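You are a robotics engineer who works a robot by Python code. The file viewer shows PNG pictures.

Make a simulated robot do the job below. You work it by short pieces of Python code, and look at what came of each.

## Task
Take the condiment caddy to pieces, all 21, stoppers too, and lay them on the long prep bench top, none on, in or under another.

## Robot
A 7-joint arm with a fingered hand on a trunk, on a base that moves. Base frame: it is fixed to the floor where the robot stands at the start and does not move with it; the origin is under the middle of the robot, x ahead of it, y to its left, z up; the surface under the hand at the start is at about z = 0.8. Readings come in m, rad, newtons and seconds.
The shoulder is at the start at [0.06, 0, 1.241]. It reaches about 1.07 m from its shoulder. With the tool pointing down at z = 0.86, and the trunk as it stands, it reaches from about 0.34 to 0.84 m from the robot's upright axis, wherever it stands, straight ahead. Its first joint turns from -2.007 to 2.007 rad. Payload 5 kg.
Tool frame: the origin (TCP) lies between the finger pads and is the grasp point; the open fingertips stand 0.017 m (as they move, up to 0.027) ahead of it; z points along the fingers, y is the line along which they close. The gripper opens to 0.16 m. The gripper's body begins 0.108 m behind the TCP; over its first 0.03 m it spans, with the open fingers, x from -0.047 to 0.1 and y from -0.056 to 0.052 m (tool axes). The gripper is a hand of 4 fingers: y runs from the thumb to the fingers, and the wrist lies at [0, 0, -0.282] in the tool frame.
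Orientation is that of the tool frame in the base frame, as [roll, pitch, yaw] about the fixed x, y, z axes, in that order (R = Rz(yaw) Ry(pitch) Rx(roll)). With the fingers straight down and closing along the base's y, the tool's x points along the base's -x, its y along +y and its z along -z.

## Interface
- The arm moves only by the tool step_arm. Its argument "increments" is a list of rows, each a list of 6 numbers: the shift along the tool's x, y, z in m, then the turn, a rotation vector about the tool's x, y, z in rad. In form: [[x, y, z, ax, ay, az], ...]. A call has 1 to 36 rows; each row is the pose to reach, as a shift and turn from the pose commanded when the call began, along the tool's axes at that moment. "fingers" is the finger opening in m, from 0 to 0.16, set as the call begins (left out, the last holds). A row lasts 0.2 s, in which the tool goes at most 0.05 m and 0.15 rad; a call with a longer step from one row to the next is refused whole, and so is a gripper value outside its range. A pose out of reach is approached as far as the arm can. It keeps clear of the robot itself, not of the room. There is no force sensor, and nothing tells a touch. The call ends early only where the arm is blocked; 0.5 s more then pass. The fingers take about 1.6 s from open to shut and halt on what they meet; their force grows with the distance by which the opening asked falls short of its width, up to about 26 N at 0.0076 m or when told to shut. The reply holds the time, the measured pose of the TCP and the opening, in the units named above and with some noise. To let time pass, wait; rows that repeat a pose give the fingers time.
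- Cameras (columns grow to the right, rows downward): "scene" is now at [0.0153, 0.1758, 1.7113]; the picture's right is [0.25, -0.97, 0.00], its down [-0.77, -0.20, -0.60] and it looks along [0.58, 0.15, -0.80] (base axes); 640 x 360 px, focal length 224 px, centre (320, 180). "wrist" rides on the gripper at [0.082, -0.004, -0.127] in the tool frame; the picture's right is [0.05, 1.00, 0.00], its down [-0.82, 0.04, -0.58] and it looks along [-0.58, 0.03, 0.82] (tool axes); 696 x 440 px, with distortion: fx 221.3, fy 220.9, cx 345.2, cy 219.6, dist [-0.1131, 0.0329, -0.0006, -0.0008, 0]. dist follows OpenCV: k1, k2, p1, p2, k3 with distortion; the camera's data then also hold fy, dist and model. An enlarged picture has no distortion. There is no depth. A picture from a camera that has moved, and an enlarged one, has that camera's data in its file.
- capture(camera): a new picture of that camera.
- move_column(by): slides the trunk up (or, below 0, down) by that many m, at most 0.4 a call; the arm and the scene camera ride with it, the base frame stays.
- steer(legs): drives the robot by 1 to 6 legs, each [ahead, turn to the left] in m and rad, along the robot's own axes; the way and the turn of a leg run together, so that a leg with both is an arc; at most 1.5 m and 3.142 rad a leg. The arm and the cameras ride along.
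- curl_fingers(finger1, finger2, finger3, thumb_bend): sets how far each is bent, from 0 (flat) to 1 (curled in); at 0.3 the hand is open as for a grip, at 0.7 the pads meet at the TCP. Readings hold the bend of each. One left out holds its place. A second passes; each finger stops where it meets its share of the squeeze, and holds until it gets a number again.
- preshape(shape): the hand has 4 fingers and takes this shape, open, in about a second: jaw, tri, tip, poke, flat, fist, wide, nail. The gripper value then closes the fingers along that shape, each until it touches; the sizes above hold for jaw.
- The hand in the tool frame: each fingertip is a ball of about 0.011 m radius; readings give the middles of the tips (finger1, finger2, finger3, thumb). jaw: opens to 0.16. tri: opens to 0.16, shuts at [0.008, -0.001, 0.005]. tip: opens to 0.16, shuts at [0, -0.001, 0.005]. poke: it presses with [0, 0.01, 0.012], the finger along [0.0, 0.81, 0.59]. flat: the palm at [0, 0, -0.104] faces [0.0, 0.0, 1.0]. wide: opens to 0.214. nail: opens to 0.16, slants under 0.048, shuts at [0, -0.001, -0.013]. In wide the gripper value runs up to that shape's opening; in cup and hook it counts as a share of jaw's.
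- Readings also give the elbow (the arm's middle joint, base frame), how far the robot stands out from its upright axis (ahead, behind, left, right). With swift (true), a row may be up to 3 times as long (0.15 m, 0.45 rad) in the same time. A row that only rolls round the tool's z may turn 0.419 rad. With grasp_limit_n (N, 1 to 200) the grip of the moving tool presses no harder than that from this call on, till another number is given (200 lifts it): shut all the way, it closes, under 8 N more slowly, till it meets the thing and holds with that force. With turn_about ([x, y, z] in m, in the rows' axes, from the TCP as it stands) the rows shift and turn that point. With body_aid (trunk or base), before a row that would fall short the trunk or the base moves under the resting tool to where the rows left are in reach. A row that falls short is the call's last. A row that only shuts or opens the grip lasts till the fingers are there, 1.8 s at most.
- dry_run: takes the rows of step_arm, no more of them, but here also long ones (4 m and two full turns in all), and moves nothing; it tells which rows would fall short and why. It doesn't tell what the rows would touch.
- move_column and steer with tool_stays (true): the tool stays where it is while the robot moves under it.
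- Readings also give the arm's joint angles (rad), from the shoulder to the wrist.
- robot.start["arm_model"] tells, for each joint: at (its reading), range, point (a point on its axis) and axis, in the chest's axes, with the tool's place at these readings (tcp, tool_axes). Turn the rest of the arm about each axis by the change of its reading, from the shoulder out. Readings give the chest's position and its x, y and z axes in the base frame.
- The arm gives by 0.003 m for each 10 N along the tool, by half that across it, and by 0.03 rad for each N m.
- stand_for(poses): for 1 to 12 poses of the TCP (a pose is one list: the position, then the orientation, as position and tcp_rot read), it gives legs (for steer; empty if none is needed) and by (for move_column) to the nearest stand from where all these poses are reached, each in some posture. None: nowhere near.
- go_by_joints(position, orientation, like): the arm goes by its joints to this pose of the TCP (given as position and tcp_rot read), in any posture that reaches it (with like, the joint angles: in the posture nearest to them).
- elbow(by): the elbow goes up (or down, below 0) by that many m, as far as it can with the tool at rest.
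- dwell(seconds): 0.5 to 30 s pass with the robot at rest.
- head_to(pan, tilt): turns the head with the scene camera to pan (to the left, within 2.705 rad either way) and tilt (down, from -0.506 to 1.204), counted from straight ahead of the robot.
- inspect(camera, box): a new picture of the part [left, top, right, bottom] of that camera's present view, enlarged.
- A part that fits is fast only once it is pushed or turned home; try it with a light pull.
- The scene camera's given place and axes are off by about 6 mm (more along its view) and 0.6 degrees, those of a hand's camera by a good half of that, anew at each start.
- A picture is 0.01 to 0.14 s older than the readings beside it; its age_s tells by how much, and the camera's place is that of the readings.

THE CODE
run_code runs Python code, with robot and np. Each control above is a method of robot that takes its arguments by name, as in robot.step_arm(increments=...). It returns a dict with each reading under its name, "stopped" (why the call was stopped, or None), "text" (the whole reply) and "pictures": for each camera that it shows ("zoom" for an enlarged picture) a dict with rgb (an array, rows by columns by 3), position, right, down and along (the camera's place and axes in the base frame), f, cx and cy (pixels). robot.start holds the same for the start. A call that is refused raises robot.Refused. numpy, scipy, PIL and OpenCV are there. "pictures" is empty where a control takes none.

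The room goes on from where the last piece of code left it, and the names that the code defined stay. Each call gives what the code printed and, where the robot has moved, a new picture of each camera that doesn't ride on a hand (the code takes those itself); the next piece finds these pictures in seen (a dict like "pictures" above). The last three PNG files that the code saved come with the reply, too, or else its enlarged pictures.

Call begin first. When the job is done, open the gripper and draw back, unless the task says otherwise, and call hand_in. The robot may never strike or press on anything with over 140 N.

Request:
begin()

```text
The code runs in /workdir/runs/start0.
time: 0.0
position: [0.5098, 0.1601, 1.1653]
tcp_rot: [3.141, 0.001, -3.141]
gripper_width: 0.1599
shape: jaw
bend: [0.3, 0.3, 0.3, 0.3]
fingertips: [[0.0292, 0.0897, 0.0071], [-0.0004, 0.0906, 0.0073], [-0.0295, 0.0905, 0.0069], [0.0003, -0.0919, 0.0041]]
joint angles: [-0.199, 0.208, 0.162, 1.895, -0.377, 1.223, -1.529]
elbow: [0.1739, 0.0317, 1.6123]
trunk travel left (down, up): [-0.85, 0.14]
robot x, y, heading: [-0.001, 0.003, -0.004]
stands out: [0.565, 0.302, 0.345, 0.345]
chest position: [0.0002, 0.0007, 1.2408]
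chest axes: [[1.0, 0.0, 0.0], [0.0, 1.0, -0.0001], [0.0, 0.0001, 1.0]]
head pan, tilt: [0.248, 0.925]
at 0 s; pictures: scene
```

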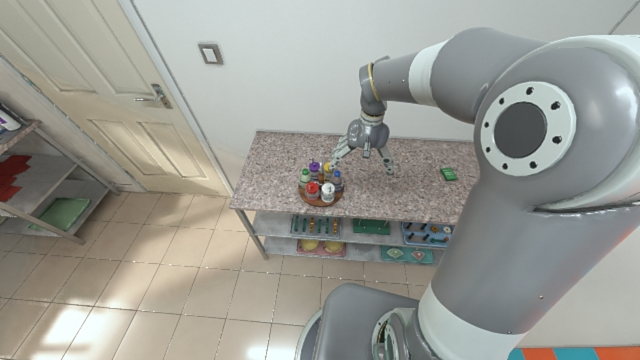

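```python
from PIL import Image
import json
print(robot.start.keys())
print(robot.start['arm_model'])
r=robot.inspect(camera='scene',box=[280,145,360,215])
Image.fromarray(r['pictures']['zoom']['rgb']).save('z1.png')
print(r['text'])
r=robot.capture(camera='wrist')
Image.fromarray(r['pictures']['wrist']['rgb']).save('w1.png')
print({k:v for k,v in r['pictures']['wrist'].items() if k!='rgb'})
print(r.keys())
```

```text
dict_keys(['stopped', 'text', 'time', 'position', 'tcp_rot', 'gripper_width', 'shape', 'bend', 'fingertips', 'joint angles', 'elbow', 'trunk travel left (down, up)', 'robot x, y, heading', 'stands out', 'chest position', 'chest axes', 'head pan, tilt', 'pictures', 'arm_model'])
{'at': [-0.19949, 0.20857, 0.16266, 1.8956, -0.37612, 1.22278, -1.52961], 'range': [[-1.95477, 1.95477], [-0.31416, 2.70526], [-2.56563, 2.56563], [0.03491, 2.56563], [-2.86234, 2.86234], [-2.86234, 2.86234], [-3.00197, 3.00197]], 'point': [[0.06, -0.0001, -0.0999], [0.0599, -0.0001, 0.0001], [0.0835, 0.0046, 0.1136], [0.1746, 0.0295, 0.3705], [0.2946, 0.0756, 0.341], [0.5089, 0.1608, 0.2058], [0.5089, 0.1608, 0.1358]], 'axis': [[0.0, 0.0001, -1.0], [-0.1982, 0.9802, 0.0001], [0.2029, 0.0409, 0.9784], [-0.3509, 0.9358, 0.0336], [0.8016, 0.3187, -0.5057], [-0.0356, 0.8652, -0.5001], [0.0001, 0.0001, -1.0]], 'slides': [False, False, False, False, False, False, False], 'tcp': [0.5089, 0.1608, -0.076], 'tool_axes': [[-1.0, -0.0001, -0.0001], [-0.0001, 1.0, 0.0001], [0.0001, 0.0001, -1.0]]}
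5.14 times; it has an f, cx and cy of its own
{'position': array([0.4269, 0.1565, 1.2926]), 'right': array([-5.200e-02,  9.987e-01,  1.000e-04]), 'down': array([0.8156, 0.0424, 0.5772]), 'along': array([ 0.5764,  0.0301, -0.8166]), 'f': 221.3, 'cx': 345.2, 'cy': 219.6, 'fy': 220.9, 'dist': array([-0.1131,  0.0329, -0.0006, -0.0008,  0.    ]), 'model': 'radial', 'age_s': 0.045}
dict_keys(['stopped', 'text', 'taken', 'pictures'])
at 0 s; pictures: z1.png, w1.png
```

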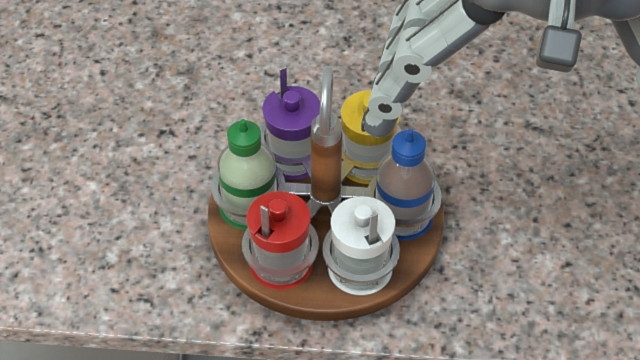

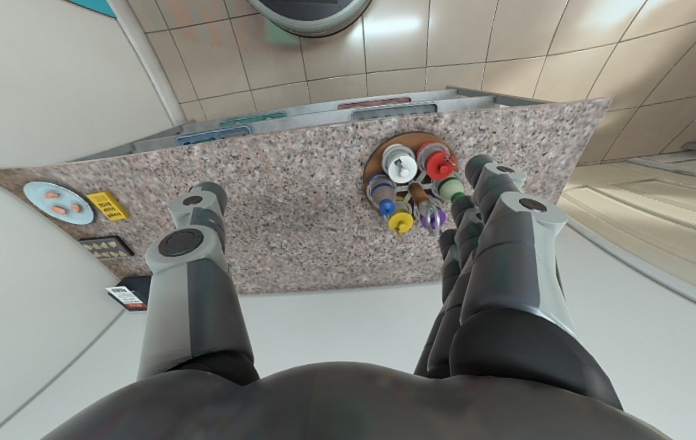

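```python
r=robot.inspect(camera='wrist',box=[350,120,490,245])
Image.fromarray(r['pictures']['zoom']['rgb']).save('z1.png')
print(r['text'], {k:v for k,v in r['pictures']['zoom'].items() if k!='rgb'}, r['pictures']['zoom']['rgb'].shape)
r=robot.inspect(camera='scene',box=[293,155,353,210])
Image.fromarray(r['pictures']['zoom']['rgb']).resize((1280,720),Image.LANCZOS).save('z2.png')
print(r['text'], {k:v for k,v in r['pictures']['zoom'].items() if k!='rgb'})
r=robot.inspect(camera='scene',box=[220,110,490,280])
Image.fromarray(r['pictures']['zoom']['rgb']).resize((1280,720),Image.LANCZOS).save('z3.png')
```

```text
3.30 times; it has an f, cx and cy of its own {'position': array([0.4269, 0.1565, 1.2926]), 'right': array([-5.200e-02,  9.987e-01,  1.000e-04]), 'down': array([0.8156, 0.0424, 0.5772]), 'along': array([ 0.5764,  0.0301, -0.8166]), 'f': 730.6, 'cx': 84.1, 'cy': 352.1, 'age_s': 0.045} (441, 696, 3)
6.54 times; it has an f, cx and cy of its own {'position': array([0.0153, 0.1758, 1.7113]), 'right': array([ 2.452e-01, -9.695e-01,  1.000e-04]), 'down': array([-0.7743, -0.1959, -0.6017]), 'along': array([ 0.5834,  0.1475, -0.7987]), 'f': 1465.9, 'cx': 300.4, 'cy': 163.6, 'age_s': 0.05}
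at 0 s; pictures: z1.png, z2.png, z3.png
```

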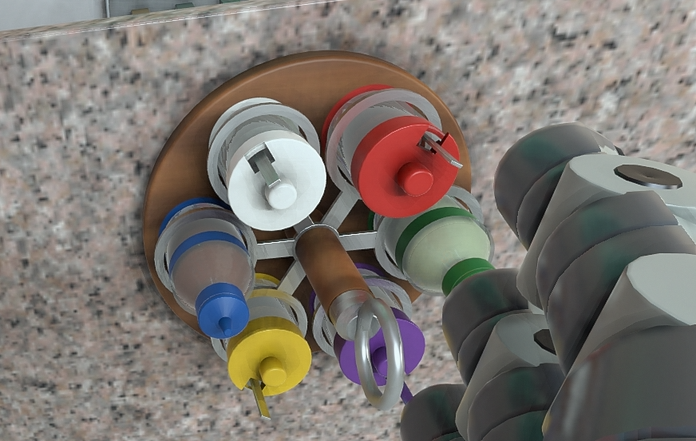

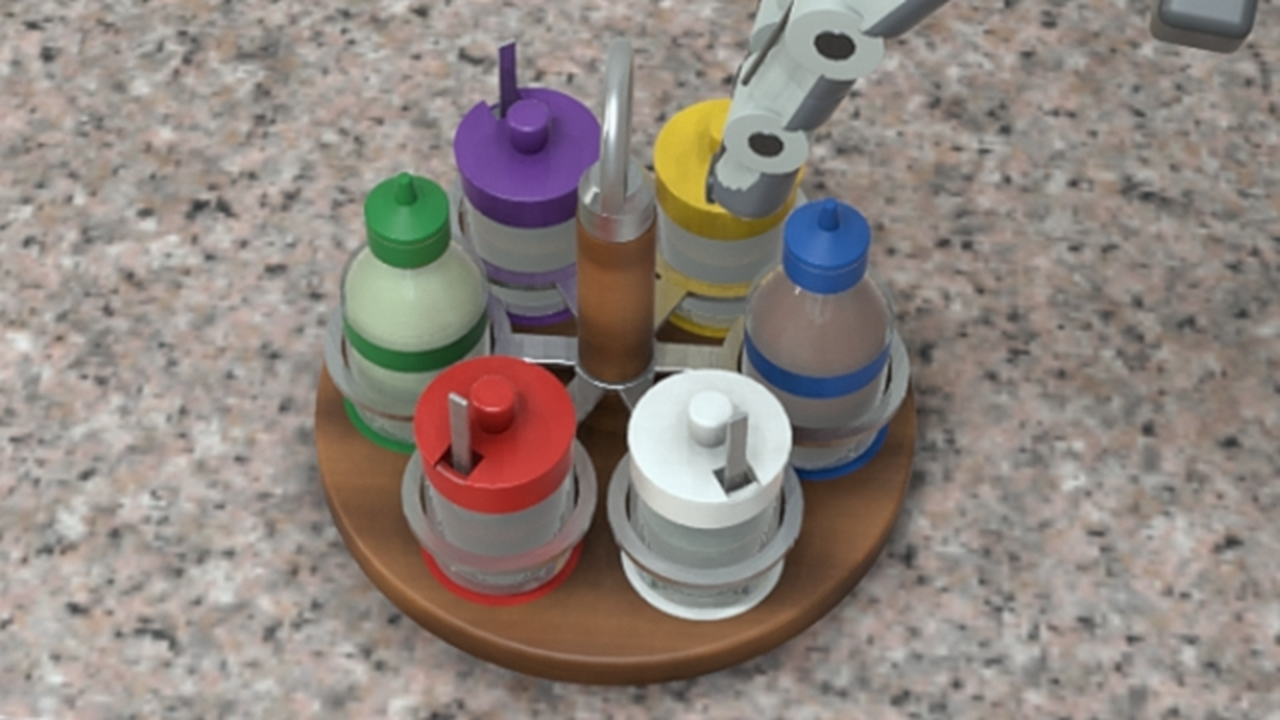

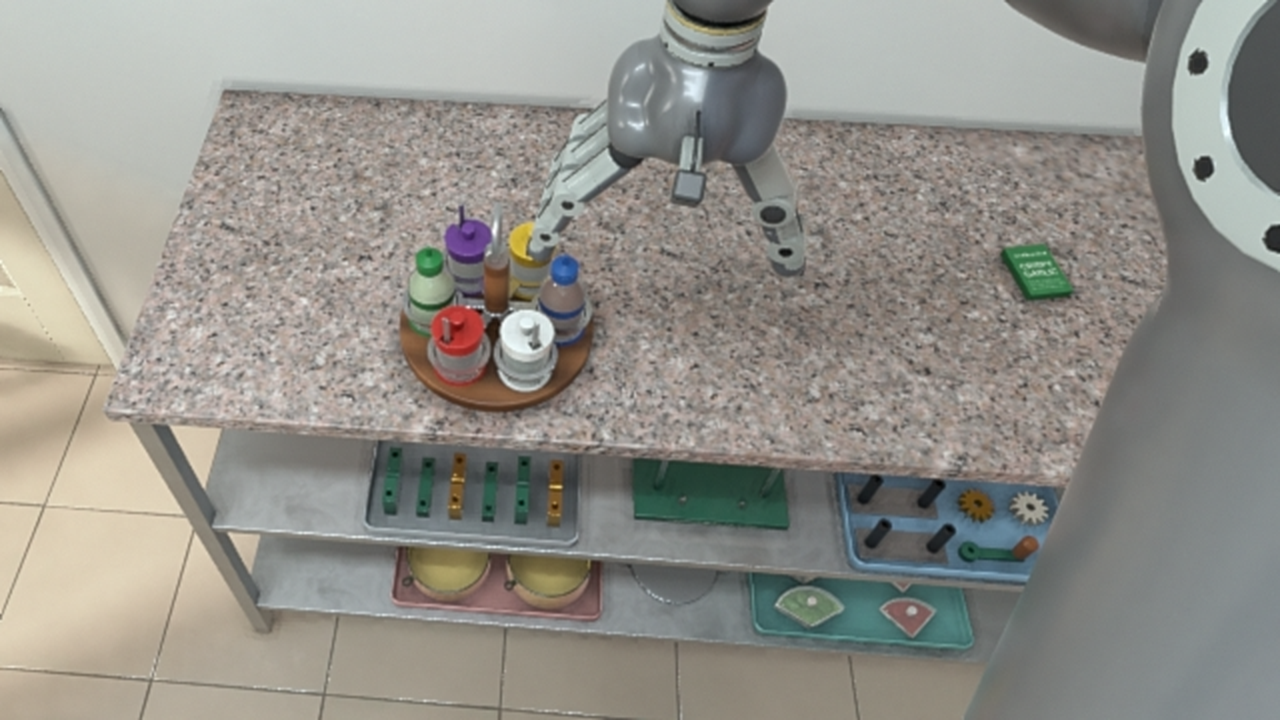

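```python
import cv2
from scipy.spatial.transform import Rotation as Rot
np.set_printoptions(precision=4,suppress=True,linewidth=160)
def ray(p,u,v):
    if 'dist' in p and p.get('dist') is not None:
        K=np.array([[p['f'],0,p['cx']],[0,p.get('fy',p['f']),p['cy']],[0,0,1]])
        xy=cv2.undistortPointsIter(np.array([[[u,v]]],float),K,np.array(p['dist']),None,None,(3,100,1e-9))[0,0]
    else:
        xy=[(u-p['cx'])/p['f'],(v-p['cy'])/p['f']]
    d=xy[0]*np.array(p['right'])+xy[1]*np.array(p['down'])+np.array(p['along'])
    return np.array(p['position']),d/np.linalg.norm(d)
def onz(p,u,v,z):
    o,d=ray(p,u,v); return o+d*(z-o[2])/d[2]
def tri(obs):
    A=np.zeros((3,3));b=np.zeros(3);rs=[]
    for p,u,v in obs:
        o,d=ray(p,u,v);M=np.eye(3)-np.outer(d,d);A+=M;b+=M@o;rs.append((o,M))
    X=np.linalg.solve(A,b)
    return X,[float(np.round(np.linalg.norm(M@(X-o)),4)) for o,M in rs]
def proj(p,X):
    X=np.asarray(X,float);d=X-np.array(p['position'])
    x=d@np.array(p['right']);y=d@np.array(p['down']);z=d@np.array(p['along'])
    x=x/z;y=y/z
    if 'dist' in p and p.get('dist') is not None:
        k1,k2,p1,p2,k3=p['dist'];r2=x*x+y*y;s=1+k1*r2+k2*r2*r2+k3*r2**3
        x,y=x*s+2*p1*x*y+p2*(r2+2*x*x),y*s+p1*(r2+2*y*y)+2*p2*x*y
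    return np.stack([p['cx']+p['f']*x,p['cy']+p.get('fy',p['f'])*y],-1)
def scaled(p,k):
    q=dict(p);h,w=p['rgb'].shape[:2]
    q['rgb']=np.array(Image.fromarray(p['rgb']).resize((int(w*k),int(h*k)),Image.LANCZOS))
    q['f']=p['f']*k;q['cx']=p['cx']*k;q['cy']=p['cy']*k
    if 'fy' in p:q['fy']=p['fy']*k
    return q
def save(p,n): Image.fromarray(p['rgb']).save(n)
S0=robot.start['pictures']['scene']
for uv in [(256,131),(229,208),(460,223),(474,141),(321,205),(321,186),(448,174)]:
    print(uv,onz(S0,*uv,0.8))
W0=robot.capture(camera='wrist')['pictures']['wrist']
for uv in [(612,98),(0,170),(300,293),(420,170),(108,205),(60,203)]:
    print(uv,onz(W0,*uv,0.8))
print(tri([(S0,229,208),(W0,612,98)]))
Z0=scaled(robot.inspect(camera='scene',box=[293,155,353,210])['pictures']['zoom'],2)
ZW=robot.inspect(camera='wrist',box=[350,120,490,245])['pictures']['zoom']
for n,a,b in [('blue tip',(829,203),(227,330)),('white knob',(710,408),(283,196)),('red knob',(492,392),(417,181)),('purple knob',(528,115),(381,366)),('red spoon',(458,396),(460,163)),('purple spoon',(508,45),(408,401)),('ring top',(620,45),(388,400))]:
    print(n,tri([(Z0,*a),(ZW,*b)]))
```

```text
(256, 131) [0.9479 0.8142 0.8   ]
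(229, 208) [0.4188 0.7148 0.8   ]
(460, 223) [ 0.6015 -0.3187  0.8   ]
(474, 141) [ 1.18   -0.4611  0.8   ]
(321, 205) [0.5395 0.3035 0.8   ]
(321, 186) [0.6458 0.3301 0.8   ]
(448, 174) [ 0.882  -0.2915  0.8   ]
(612, 98) [0.4326 0.7199 0.8   ]
(0, 170) [ 0.6696 -0.6856  0.8   ]
(300, 293) [1.111  0.0273 0.8   ]
(420, 170) [0.6201 0.3458 0.8   ]
(108, 205) [ 0.7593 -0.5038  0.8   ]
(60, 203) [ 0.7598 -0.6356  0.8   ]
(array([0.429 , 0.7263, 0.7886]), [0.0057, 0.0057])
blue tip (array([0.6769, 0.2598, 0.9068]), [0.0006, 0.0006])
white knob (array([0.5956, 0.2837, 0.8835]), [0.0003, 0.0003])
red knob (array([0.5799, 0.3575, 0.8892]), [0.0005, 0.0005])
purple knob (array([0.723 , 0.3836, 0.8709]), [0.0023, 0.0023])
red spoon (array([0.5576, 0.3627, 0.9165]), [0.0014, 0.0014])
purple spoon (array([0.7252, 0.3909, 0.9065]), [0.0027, 0.0027])
ring top (array([0.6669, 0.334 , 0.9823]), [0.0019, 0.0019])
at 0 s; pictures: 008_zoom.png, 009_zoom.png
```

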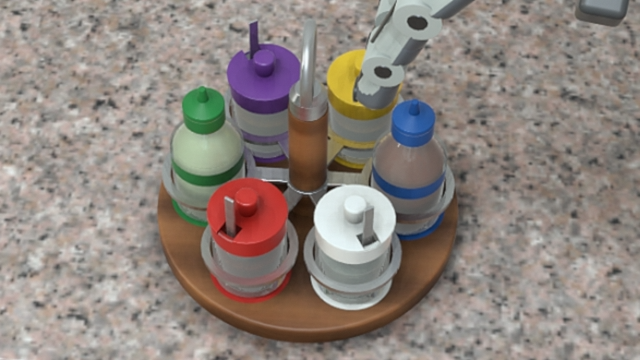

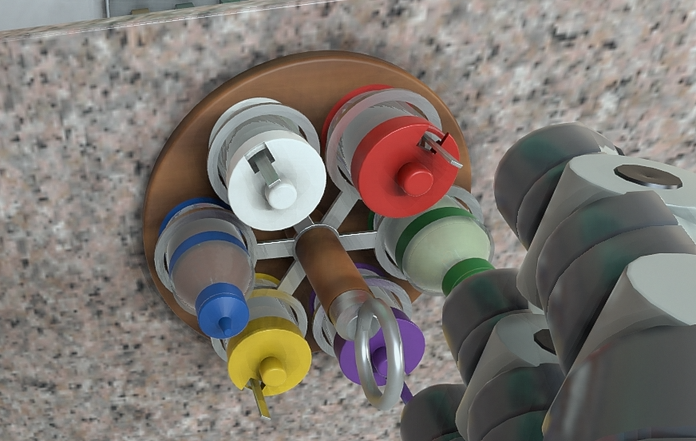

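```python
def Rof(r): return Rot.from_euler('xyz',r['tcp_rot']).as_matrix()
def Rz(a): return Rot.from_euler('z',a).as_matrix()
def Rdown(yaw_deg,tilt_deg=0,roll_deg=0):
    # yaw 0: closes along base y, camera on robot side. tilt>0: fingers point forward (away from camera side)
    return Rz(np.radians(yaw_deg))@Rot.from_euler('y',-np.radians(tilt_deg)).as_matrix()@Rot.from_euler('x',np.radians(roll_deg)).as_matrix()@np.diag([-1.,1,-1])
class St: pass
st=St()
def sync(n=3):
    ps=[];rs=[]
    for i in range(n):
        r=robot.dwell(seconds=0.5);ps.append(r['position']);rs.append(r['tcp_rot'])
    st.p=np.mean(ps,0);st.R=Rot.from_euler('xyz',rs).mean().as_matrix();st.r=r
    return np.array(ps)
def rep(r=None):
    r=r or st.r
    e=np.array(r['position'])-st.p; a=Rot.from_matrix(Rof(r)@st.R.T).as_rotvec()
    print('t=%.0f'%r['time'],'pos',np.array(r['position']),'err mm',np.round(e*1000,1),'rot err deg',np.round(np.degrees(a),1),'w',r['gripper_width'],'stopped',r['stopped'])
def rows_for(path):
    return [list(st.R.T@(p-st.p))+list(Rot.from_matrix(st.R.T@R).as_rotvec()) for p,R in path]
def interp(p0,R0,p1,R1,v,w,ease=True):
    rv=Rot.from_matrix(R0.T@R1).as_rotvec()
    n=int(max(1,np.ceil(np.linalg.norm(p1-p0)/v-1e-6),np.ceil(np.linalg.norm(rv)/w-1e-6)))
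    if ease and n>=3:
        wts=np.array([0.35,0.7]+[1.0]*(n-2)+[0.7,0.35]); s=np.cumsum(wts)/wts.sum()
    else: s=np.arange(1,n+1)/n
    return [(p0+(p1-p0)*t,R0@Rot.from_rotvec(rv*t).as_matrix()) for t in s]
class Stop(Exception): pass
def runpath(path,fingers=None,limit=None,quiet=True,**kw):
    first=True
    while path:
        seg,path=path[:36],path[36:]
        a=dict(increments=[[float(x) for x in row] for row in rows_for(seg)],**kw)
        if first and fingers is not None:a['fingers']=float(fingers)
        if first and limit is not None:a['grasp_limit_n']=limit
        first=False
        r=robot.step_arm(**a);st.r=r
        st.p,st.R=seg[-1][0].copy(),seg[-1][1].copy()
        e=np.linalg.norm(np.array(r['position'])-st.p)
        if r['stopped'] or e>0.012:
            print('PROBLEM',r['text']);rep(r)
            st.p=np.array(r['position']);st.R=Rof(r)
            raise Stop(r['stopped'])
    if not quiet:rep()
    return st.r
def move(p=None,R=None,d=None,v=0.035,w=0.12,fingers=None,limit=None,hold=0,quiet=True,**kw):
    p1=st.p.copy() if p is None else np.array(p,float)
    if d is not None:p1=p1+np.array(d,float)
    R1=st.R if R is None else R
    path=interp(st.p,st.R,p1,R1,v,w)+[(p1,R1)]*hold
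    return runpath(path,fingers,limit,quiet,**kw)
def grip(wd,limit=None,hold=1):
    r=runpath([(st.p,st.R)]*hold,wd,limit);return r['gripper_width']
def dry(p,R):
    return robot.dry_run(increments=[[float(x) for x in rows_for([(np.array(p,float),R)])[0]]])['text']
def cap(cam='wrist'): return robot.capture(camera=cam)['pictures'][cam]
def zoom(cam,box): return robot.inspect(camera=cam,box=[int(round(b)) for b in box])['pictures']['zoom']
def zoomat(cam,X,half,p=None):
    p=p or cap(cam);u,v=proj(p,X);H,W=p['rgb'].shape[:2]
    hw=half*W/H
    u=np.clip(u,hw,W-hw);v=np.clip(v,half,H-half)
    return zoom(cam,[u-hw,v-half,u+hw,v+half])
r=robot.steer(legs=[[0,0.175],[0.1,0]])
print(r['text'])
print(sync(5))
```

```text
time: 2.3
position: [0.5711, 0.2634, 1.1653]
tcp_rot: [3.141, 0.0, -2.967]
gripper_width: 0.1599
shape: jaw
bend: [0.3, 0.3, 0.3, 0.3]
fingertips: [[0.03, 0.0898, 0.0062], [-0.0001, 0.0902, 0.0061], [-0.03, 0.0902, 0.0062], [0.0003, -0.0919, 0.0041]]
joint angles: [-0.201, 0.209, 0.162, 1.895, -0.377, 1.223, -1.529]
elbow: [0.2631, 0.0777, 1.6151]
trunk travel left (down, up): [-0.85, 0.14]
robot x, y, heading: [0.0967, 0.019, 0.175]
stands out: [0.565, 0.302, 0.345, 0.345]
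chest position: [0.0962, 0.0166, 1.2409]
chest axes: [[0.985, 0.1728, 0.0003], [-0.1728, 0.985, -0.0001], [-0.0003, 0.0, 1.0]]
head pan, tilt: [0.248, 0.925]
[[0.5714 0.2635 1.165 ]
 [0.5713 0.2634 1.1651]
 [0.5713 0.2634 1.1651]
 [0.5713 0.2634 1.1651]
 [0.5713 0.2634 1.1651]]
at 5 s; pictures: scene
```

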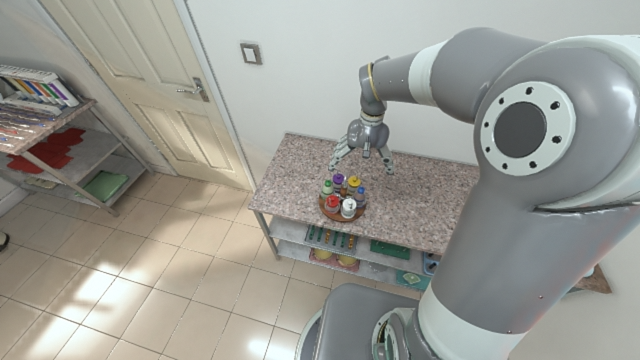

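```python
def virt(p,X,halfw,W=900,H=700,up=None):
    # virtual pinhole view centred on X; halfw = half width in metres at X
    o=np.array(p['position']);a=np.array(X,float)-o;dist=np.linalg.norm(a);a/=dist
    if up is None: up=np.array([0,0,1.]) if a[2]>-0.93 else np.array([1.,0,0])
    rt=np.cross(a,up);rt/=np.linalg.norm(rt);dn=np.cross(a,rt)
    f=W/2/(halfw/dist)
    uu,vv=np.meshgrid(np.arange(W)+0.5,np.arange(H)+0.5)
    P=o+((uu-W/2)/f)[...,None]*rt+((vv-H/2)/f)[...,None]*dn+a
    m=proj(p,P).astype(np.float32)-0.5
    img=cv2.remap(p['rgb'],m[...,0],m[...,1],cv2.INTER_CUBIC)
    return dict(rgb=img,position=o,right=rt,down=dn,along=a,f=f,cx=W/2,cy=H/2)
def look(X,halfw,cam='wrist',name=None,W=900,H=700,up=None):
    p=cap(cam)
    q=virt(p,X,halfw,W,H,up)
    cs=np.array([ray(q,u,v)[1]+q['position'] for u,v in [(0,0),(W,0),(0,H),(W,H),(W/2,0),(W/2,H),(0,H/2),(W,H/2)]])
    uv=proj(p,cs);h,w=p['rgb'].shape[:2]
    box=[max(0,uv[:,0].min()),max(0,uv[:,1].min()),min(w,uv[:,0].max()),min(h,uv[:,1].max())]
    z=zoom(cam,box)
    q=virt(z,X,halfw,W,H,up);q['src']=z;q['tcp']=(np.array(st.r['position']),Rof(st.r))
    if name:save(q,name)
    return q
C=np.array([0.655,0.335,0.86])
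st.r=robot.preshape(shape='wide')
move([0.53,0.315,1.03],Rdown(10),quiet=False)
V1=look(C,0.15,name='a.png')
move([0.53,0.315,1.07]);move([0.735,0.35,1.07],quiet=False)
V2=look(C,0.15,name='b.png')
print(st.r['joint angles'])
```

```text
t=8 pos [0.5284 0.3141 1.0321] err mm [-1.6 -0.9  2.1] rot err deg [ 0.   0.  -0.1] w 0.214 stopped None
t=11 pos [0.7363 0.3492 1.0695] err mm [ 1.3 -0.8 -0.5] rot err deg [ 0.   0.1 -0.1] w 0.214 stopped None
[-0.237, 0.763, 0.155, 1.283, -0.485, 1.306, -1.532]
at 11 s; pictures: scene, a.png, b.png
```

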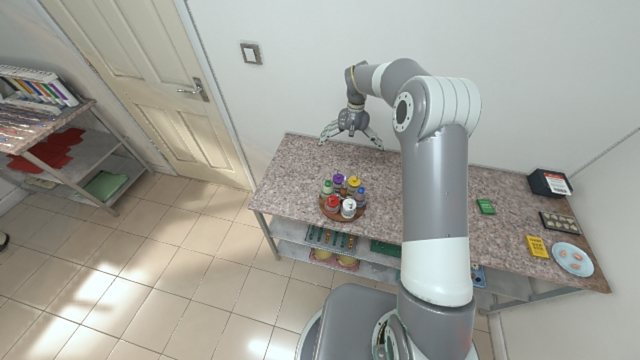

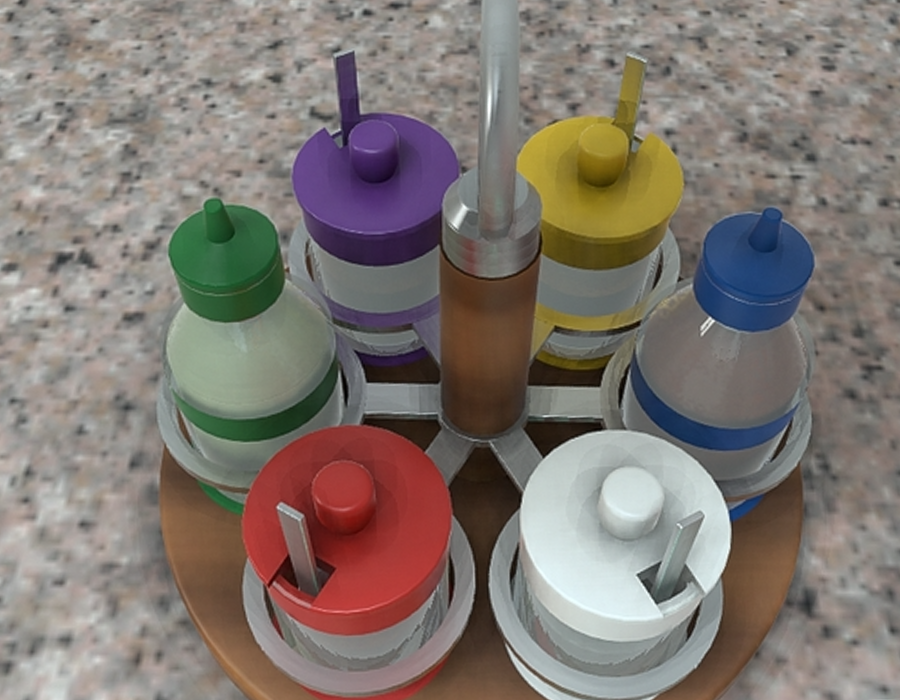

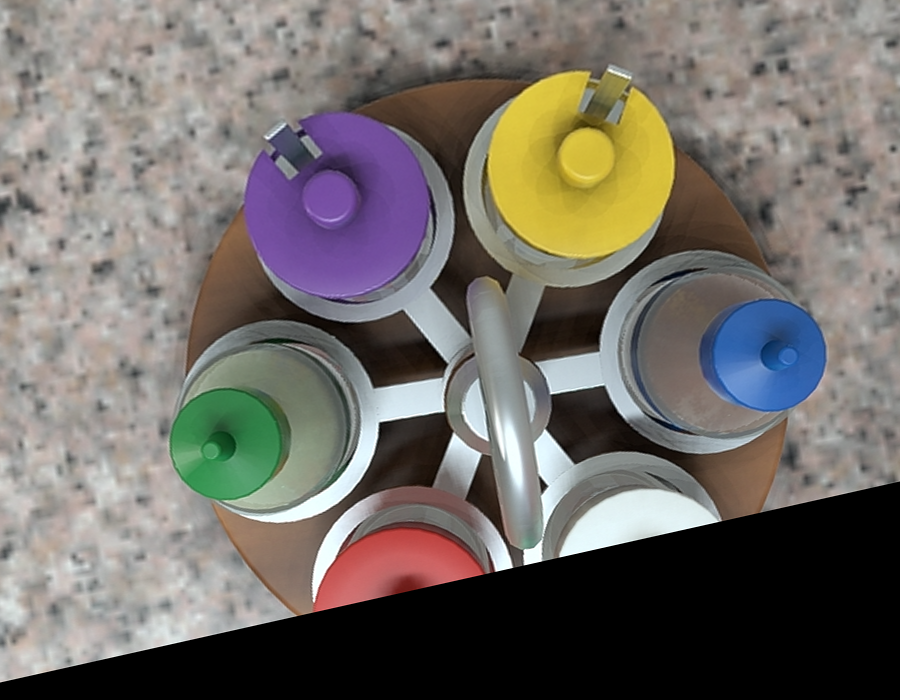

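```python
move([0.68,0.34,1.07],hold=1)
V3=look(C,0.15,name='a.png')
move([0.50,0.31,1.07])
move([0.46,0.30,0.93],Rdown(10,40),hold=1,quiet=False)
print(st.r['joint angles'],st.r['elbow'])
V4=look([0.655,0.335,0.88],0.15,name='b.png')
```

```text
PROBLEM time: 16.7
position: [0.4687, 0.3026, 0.9472]
tcp_rot: [3.137, 0.597, -2.976]
gripper_width: 0.214
shape: wide
bend: [0.08, 0.08, 0.08, 0.0]
fingertips: [[0.0294, 0.1185, -0.0122], [0.0, 0.1193, -0.012], [-0.0299, 0.119, -0.0123], [-0.0005, -0.1203, -0.0157]]
joint angles: [-1.607, 0.653, -0.791, 2.562, 0.272, -0.298, -0.677]
elbow: [0.1301, 0.2833, 1.5322]
out of reach, approached as far as the arm can: row 7 (row 7: joint 4 at its end (1 is at the shoulder); short by 0.012 m and 0.07 rad)
joints allow a turn about the tool's z of: [4.712, -1.92]
trunk travel left (down, up): [-0.85, 0.14]
robot x, y, heading: [0.0967, 0.019, 0.173]
stands out: [0.451, 0.302, 0.349, 0.345]
chest position: [0.0967, 0.0163, 1.241]
chest axes: [[0.985, 0.1728, -0.0001], [-0.1728, 0.985, 0.0003], [0.0002, -0.0002, 1.0]]
head pan, tilt: [0.248, 0.925]
t=17 pos [0.4687 0.3026 0.9472] err mm [ 8.7  2.6 17.2] rot err deg [-0.8  5.7 -0.4] w 0.214 stopped None
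Traceback (most recent call last):
  File "code6", line 5, in <module>
    move([0.46,0.30,0.93],Rdown(10,40),hold=1,quiet=False)
    ~~~~^^^^^^^^^^^^^^^^^^^^^^^^^^^^^^^^^^^^^^^^^^^^^^^^^^
  File "code4", line 51, in move
    return runpath(path,fingers,limit,quiet,**kw)
  File "code4", line 43, in runpath
    raise Stop(r['stopped'])
Stop: None
at 17 s; pictures: scene, a.png
```

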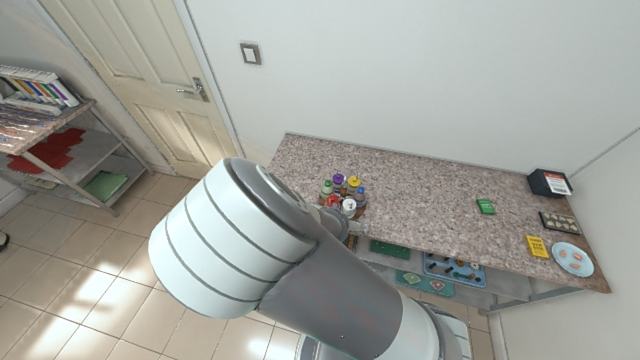

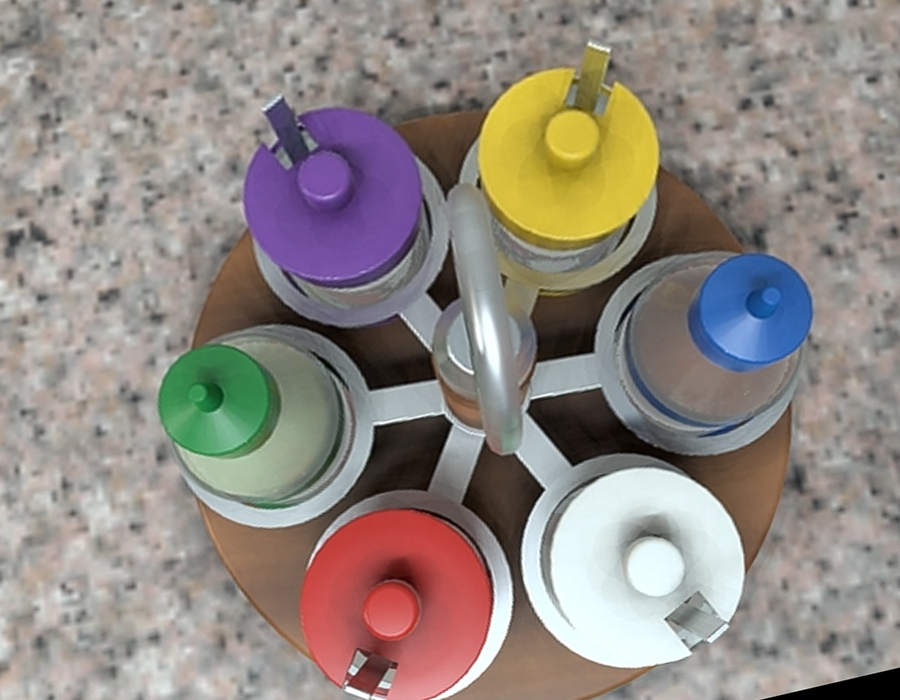

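```python
sync(1)
V4=look([0.655,0.335,0.89],0.15,name='b.png')
print(dry([0.55,0.30,1.10],Rdown(10)))
move([0.50,0.30,1.08],Rdown(10,10),quiet=False)
print(st.r['joint angles'],st.r['elbow'])
move([0.62,0.10,1.08],Rdown(10),quiet=False)
print(st.r['joint angles'],st.r['elbow'])
```

```text
every row is in reach
fingertips at the last pose, as now bent (base frame): [[0.497, 0.413, 1.113], [0.527, 0.418, 1.113], [0.556, 0.424, 1.113], [0.569, 0.183, 1.118]]
t=19 pos [0.4972 0.3012 1.0824] err mm [-2.8  1.2  2.4] rot err deg [-0.1  0.   0.2] w 0.214 stopped None
[-1.279, 0.202, -0.77, 2.234, -0.096, 0.71, -1.297] [0.1986, 0.1301, 1.6149]
t=21 pos [0.6167 0.1016 1.0809] err mm [-3.3  1.6  0.9] rot err deg [-0.  -0.1  0.3] w 0.214 stopped None
[-0.646, 0.387, -0.77, 2.021, 0.082, 1.014, -2.166] [0.2954, 0.1384, 1.5887]
at 21 s; pictures: scene, b.png
```

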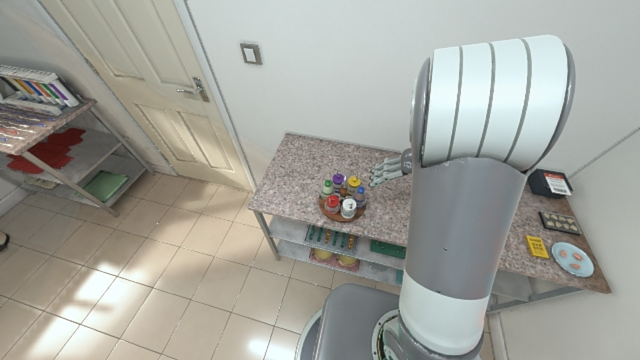

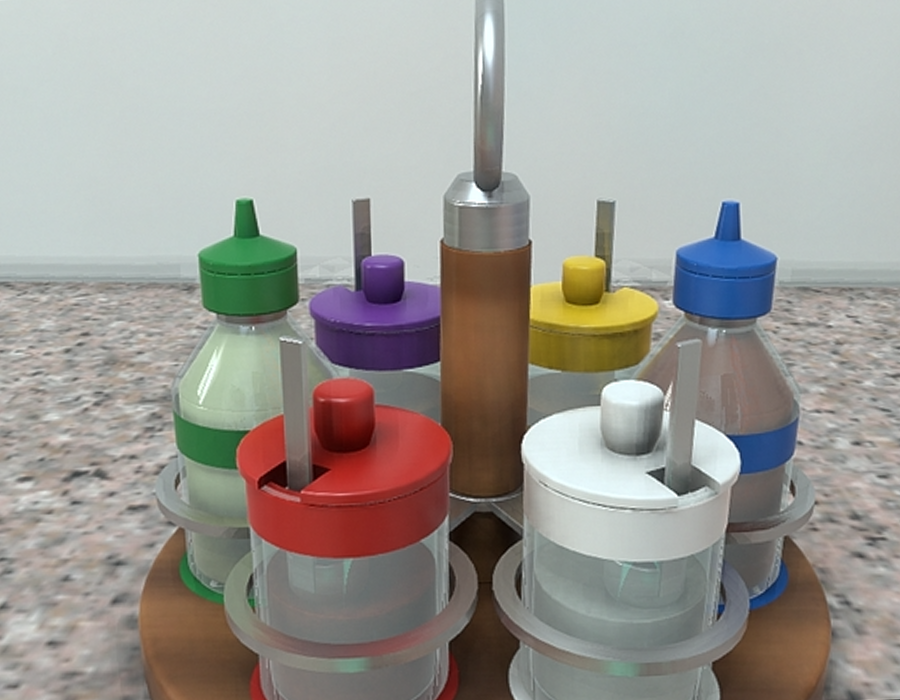

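```python
def eul(R): return [float(x) for x in Rot.from_matrix(R).as_euler('xyz')]
def gbj(p,R,like=None):
    a=dict(position=[float(x) for x in p],orientation=eul(R))
    if like is not None:a['like']=[float(x) for x in like]
    r=robot.go_by_joints(**a);st.r=r;st.p=np.array(p,float);st.R=R.copy();rep();print(r['joint angles'],r['elbow']);return r
gbj([0.62,0.05,1.10],Rdown(10),like=[0.3,0.35,0.4,2.0,-0.3,1.1,-1.4])
for i in range(4):
    st.r=robot.dwell(seconds=0.5);rep()
CAL=[]
def calshot():
    st.r=robot.dwell(seconds=0.5)
    p=cap('wrist');p['tcp']=(np.array(st.r['position']),Rof(st.r));CAL.append(p);rep();print(st.r['joint angles'])
for pos,yaw,tilt in [([0.70,0.0,0.95],10,0),([0.72,0.0,0.88],10,0),([0.72,-0.02,0.92],60,0),([0.72,-0.02,0.92],110,0),([0.72,-0.02,0.95],-40,0),([0.72,0.0,0.92],-80,0),([0.70,0.0,0.95],10,-15)]:
    print(dry(pos,Rdown(yaw,tilt))[:200])
```

```text
t=25 pos [0.6204 0.0501 1.0996] err mm [ 0.4  0.1 -0.4] rot err deg [-0.  -0.   0.3] w 0.214 stopped None
[0.522, 0.286, 0.45, 2.007, -0.436, 1.033, -1.838] [0.296, -0.006, 1.6033]
t=26 pos [0.6205 0.0499 1.0995] err mm [ 0.5 -0.1 -0.5] rot err deg [0.1 0.  0.3] w 0.214 stopped None
t=26 pos [0.6205 0.0499 1.0995] err mm [ 0.5 -0.1 -0.5] rot err deg [0.1 0.  0.3] w 0.214 stopped None
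t=27 pos [0.6205 0.05   1.0995] err mm [ 0.5  0.  -0.5] rot err deg [0.1 0.  0.3] w 0.214 stopped None
t=27 pos [0.6205 0.0499 1.0995] err mm [ 0.5 -0.1 -0.5] rot err deg [-0.  -0.   0.3] w 0.214 stopped None
every row is in reach
fingertips at the last pose, as now bent (base frame): [[0.65, 0.112, 0.962], [0.679, 0.117, 0.962], [0.709, 0.122, 0.962], [0.721, -0.118, 0.966]]
every row is in reach
fingertips at the last pose, as now bent (base frame): [[0.67, 0.112, 0.892], [0.699, 0.117, 0.892], [0.729, 0.122, 0.892], [0.741, -0.118, 0.896]]
every row is in reach
fingertips at the last pose, as now bent (base frame): [[0.602, 0.014, 0.932], [0.617, 0.039, 0.932], [0.632, 0.065, 0.932], [0.824, -0.08, 0.936]]
would fall short: row 1 (row 1: joint 7 at its end (1 is at the shoulder); short by 0.015 m and 0.122 rad; another posture of the arm reaches the last pose; with body_aid the robot looks for a place f
every row is in reach
fingertips at the last pose, as now bent (base frame): [[0.773, 0.09, 0.962], [0.796, 0.071, 0.962], [0.819, 0.052, 0.962], [0.643, -0.112, 0.966]]
every row is in reach
fingertips at the last pose, as now bent (base frame): [[0.832, 0.05, 0.932], [0.837, 0.021, 0.932], [0.842, -0.009, 0.932], [0.602, -0.021, 0.936]]
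every row is in reach
fingertips at the last pose, as now bent (base frame): [[0.654, 0.113, 0.969], [0.682, 0.118, 0.962], [0.711, 0.123, 0.954], [0.725, -0.117, 0.965]]
at 27 s; pictures: scene
```

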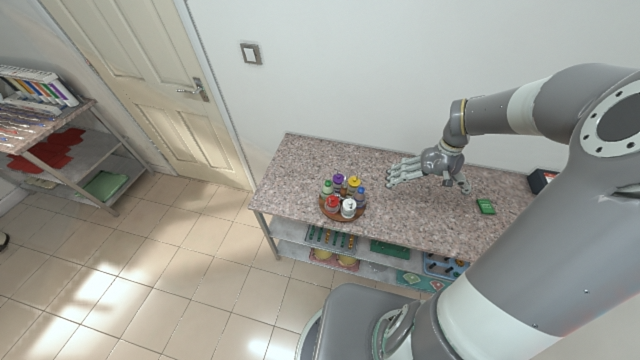

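```python
for pos,yaw,tilt in [([0.72,0.0,0.97],10,0),([0.74,0.0,0.88],10,0),([0.70,0.0,0.93],10,15),([0.72,-0.02,0.92],55,0),([0.74,-0.02,0.95],-40,0),([0.74,0.0,0.90],-80,0),([0.72,0.0,0.93],-130,0),([0.72,0.0,0.89],-170,0),([0.70,0.0,0.97],-170,0)]:
    move(pos,Rdown(yaw,tilt),w=0.14);calshot()
Image.fromarray(np.vstack([np.hstack([CAL[i]['rgb'] for i in (0,1)]),np.hstack([CAL[i]['rgb'] for i in (5,7)])])).save('a.png')
```

```text
t=30 pos [0.7201 0.0003 0.9695] err mm [ 0.1  0.3 -0.5] rot err deg [-0.  -0.   0.1] w 0.214 stopped None
[0.478, 0.705, 0.337, 1.733, -0.548, 0.883, -1.791]
t=31 pos [ 0.7415 -0.0005  0.8787] err mm [ 1.5 -0.5 -1.3] rot err deg [0.1 0.  0.1] w 0.214 stopped None
[0.435, 0.906, 0.288, 1.634, -0.572, 0.768, -1.728]
t=33 pos [ 0.6999 -0.002   0.9317] err mm [-0.1 -2.   1.7] rot err deg [ 0.  -0.   0.2] w 0.214 stopped None
[0.525, 0.642, 0.305, 2.04, -0.501, 0.288, -1.545]
t=35 pos [ 0.72   -0.0199  0.9205] err mm [0.  0.1 0.5] rot err deg [ 0.1 -0.3 -0. ] w 0.214 stopped None
[0.639, 0.836, 0.503, 1.731, -0.789, 0.838, -2.412]
t=39 pos [ 0.7393 -0.0194  0.9504] err mm [-0.7  0.6  0.4] rot err deg [0.2 0.2 0.2] w 0.214 stopped None
[0.389, 0.759, 0.18, 1.655, -0.407, 0.871, -1.058]
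t=41 pos [0.7407 0.0008 0.9011] err mm [0.7 0.8 1.1] rot err deg [ 0.2  0.2 -0. ] w 0.214 stopped None
[0.232, 0.838, 0.014, 1.648, -0.211, 0.766, -0.414]
t=44 pos [0.7205 0.0004 0.9297] err mm [ 0.5  0.4 -0.3] rot err deg [0.  0.4 0.1] w 0.214 stopped None
[0.066, 0.761, -0.204, 1.728, 0.019, 0.792, 0.272]
t=46 pos [ 0.7212 -0.0007  0.8891] err mm [ 1.2 -0.7 -0.9] rot err deg [ 0.1 -0.   0.1] w 0.214 stopped None
[-0.044, 0.86, -0.351, 1.719, 0.26, 0.747, 0.812]
t=48 pos [0.7013 0.0012 0.9694] err mm [ 1.3  1.2 -0.6] rot err deg [ 0.1 -0.   0.1] w 0.214 stopped None
[-0.101, 0.684, -0.415, 1.805, 0.168, 0.857, 0.817]
at 48 s; pictures: scene, a.png
```

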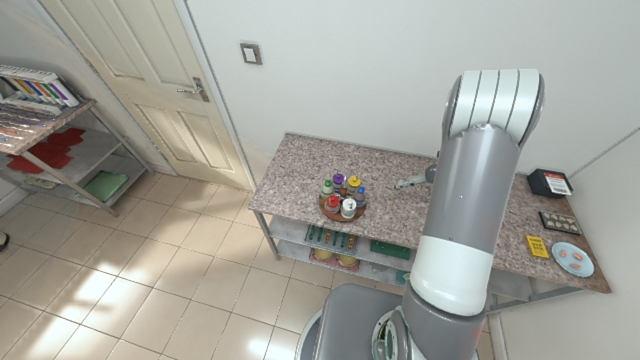

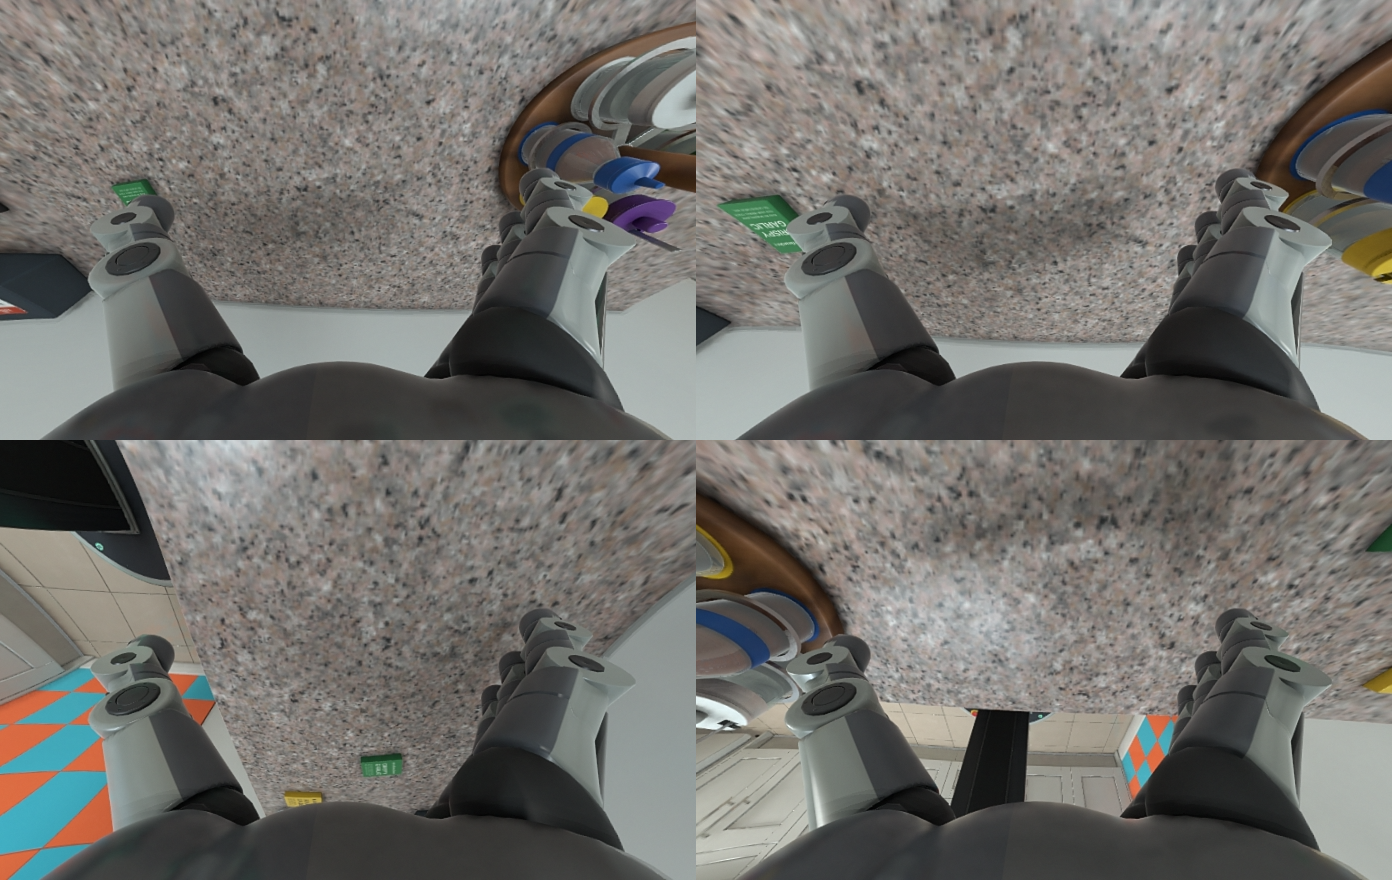

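```python
from scipy.optimize import least_squares
def ortho(p,x0,x1,y0,y1,z,res=0.0008):
    xs=np.arange(x1,x0,-res);ys=np.arange(y1,y0,-res)
    XX,YY=np.meshgrid(xs,ys,indexing='ij');P=np.stack([XX,YY,np.full_like(XX,z)],-1)
    m=proj(p,P).astype(np.float32)
    dep=(P-p['position'])@p['along']
    rad=np.linalg.norm(P-p['position'],axis=-1)
    m[(dep/rad)<0.45]=-10
    return cv2.remap(p['rgb'],m[...,0]-0.5,m[...,1]-0.5,cv2.INTER_CUBIC),m,P
sift=cv2.SIFT_create(6000,contrastThreshold=0.02)
F=[]
for p in CAL:
    im,m,P=ortho(p,0.56,0.95,-0.2,0.18,0.795)
    u,v=m[...,0],m[...,1]
    mask=((u>5)&(u<690)&(v>5)&((v<160)|((u>230)&(u<470)&(v<300)))).astype(np.uint8)
    k,d=sift.detectAndCompute(cv2.cvtColor(im,cv2.COLOR_RGB2GRAY),mask)
    pts=np.array([kk.pt for kk in k])-0.25
    Pw=np.stack([0.95-pts[:,1]*0.0008,0.18-pts[:,0]*0.0008,np.full(len(pts),0.795)],-1)
    F.append((Pw,d))
M=[]
bf=cv2.BFMatcher()
for i in range(len(CAL)):
    for j in range(i+1,len(CAL)):
        ms=[a for a,b in bf.knnMatch(F[i][1],F[j][1],k=2) if a.distance<0.7*b.distance]
        A=np.array([F[i][0][a.queryIdx] for a in ms]);B=np.array([F[j][0][a.trainIdx] for a in ms])
        if len(ms)<12:continue
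        ok=np.linalg.norm(A-B,axis=1)<0.03;A=A[ok];B=B[ok]
        if len(A)<12:continue
        H,inl=cv2.findHomography(A[:,:2]*1000,B[:,:2]*1000,cv2.RANSAC,1.0);inl=inl[:,0]>0
        A=A[inl];B=B[inl];idx=np.random.permutation(len(A))[:80]
        M.append((i,j,A[idx],B[idx]));print(i,j,len(A),np.round((A-B).mean(0)*1000,1),end=' | ')
def camR(p): return np.stack([p['right'],p['down'],p['along']],1)
def res(x,free=False):
    dt=x[:3];dR=Rot.from_rotvec(x[3:6]).as_matrix();z=x[6];out=[]
    def hit(i,A):
        p=CAL[i];Rc=camR(p);d=(A-p['position'])@Rc
        o=p['position']+Rc@dt;d=d@(Rc@dR).T
        return o+d*((z-o[2])/d[:,2])[:,None]
    for i,j,A,B in M: out.append((hit(i,A)-hit(j,B))[:,:2].ravel())
    return np.concatenate(out)*1000
s=least_squares(res,np.array([0,0,0,0,0,0,0.795]),loss='soft_l1',x_scale=0.001)
print('\n',s.x,np.degrees(s.x[3:6]),np.std(res(np.array([0,0,0,0,0,0,0.795]))),np.std(s.fun))
for p in CAL:
    tp,tR=p['tcp'];print(tR.T@(p['position']-tp),Rot.from_matrix(tR.T@camR(p)).as_rotvec())
```

```text
0 1 1494 [-0.   0.4  0. ] | 0 2 1538 [-2.9  0.2  0. ] | 0 3 1544 [-2. -2.  0.] | 0 4 1527 [ 3.  -1.1  0. ] | 0 5 1306 [ 3.2 -1.8  0. ] | 0 6 1155 [ 2.3 -3.8  0. ] | 0 7 870 [ 1.6 -4.7  0. ] | 0 8 1145 [-0.3 -6.2  0. ] | 1 2 1287 [-3.  -0.2  0. ] | 1 3 1318 [-1.9 -2.4  0. ] | 1 4 1271 [ 3.3 -1.6  0. ] | 1 5 1130 [ 3.5 -2.6  0. ] | 1 6 976 [ 2.4 -4.6  0. ] | 1 7 744 [ 1.3 -5.7  0. ] | 1 8 950 [-0.3 -6.9  0. ] | 2 3 1327 [ 1.  -2.2  0. ] | 2 4 1209 [ 6.  -1.4  0. ] | 2 5 1020 [ 6.3 -2.2  0. ] | 2 6 910 [ 5.2 -4.2  0. ] | 2 7 750 [ 4.3 -5.2  0. ] | 2 8 922 [ 2.6 -6.5  0. ] | 3 4 1369 [5.1 0.8 0. ] | 3 5 1221 [ 5.4 -0.1  0. ] | 3 6 1009 [ 4.4 -2.1  0. ] | 3 7 874 [ 3.5 -3.2  0. ] | 3 8 1098 [ 1.9 -4.5  0. ] | 4 5 1548 [ 0.2 -0.8  0. ] | 4 6 1258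 [-0.6 -2.8  0. ] | 4 7 975 [-1.5 -3.7  0. ] | 4 8 1211 [-3.2 -5.2  0. ] | 5 6 1335 [-0.9 -2.   0. ] | 5 7 875 [-1.8 -3.1  0. ] | 5 8 1086 [-3.5 -4.5  0. ] | 6 7 992 [-0.7 -1.1  0. ] | 6 8 1251 [-2.6 -2.5  0. ] | 7 8 1299 [-1.7 -1.5  0. ] | 
 [ 0.0041  0.0049 -0.0007  0.0034 -0.0099  0.0131  0.806 ] [ 0.1922 -0.5659  0.7512] 3.2151937768056813 0.544762840335405
[ 0.0818 -0.0039 -0.1269] [-0.4908 -0.4635  1.4686]
[ 0.0819 -0.005  -0.1281] [-0.489  -0.4636  1.467 ]
[ 0.0801 -0.0052 -0.1266] [-0.491  -0.4695  1.4682]
[ 0.0826 -0.0044 -0.1267] [-0.4921 -0.466   1.4669]
[ 0.0819 -0.0048 -0.1276] [-0.4909 -0.4658  1.4684]
[ 0.0814 -0.0048 -0.1268] [-0.492  -0.4649  1.4648]
[ 0.0807 -0.0043 -0.1268] [-0.491  -0.4632  1.4665]
[ 0.0807 -0.0044 -0.1267] [-0.4926 -0.4674  1.4676]
[ 0.0819 -0.0046 -0.1268] [-0.4895 -0.467   1.4675]
at 48 s; pictures: none, as the robot has not moved
```

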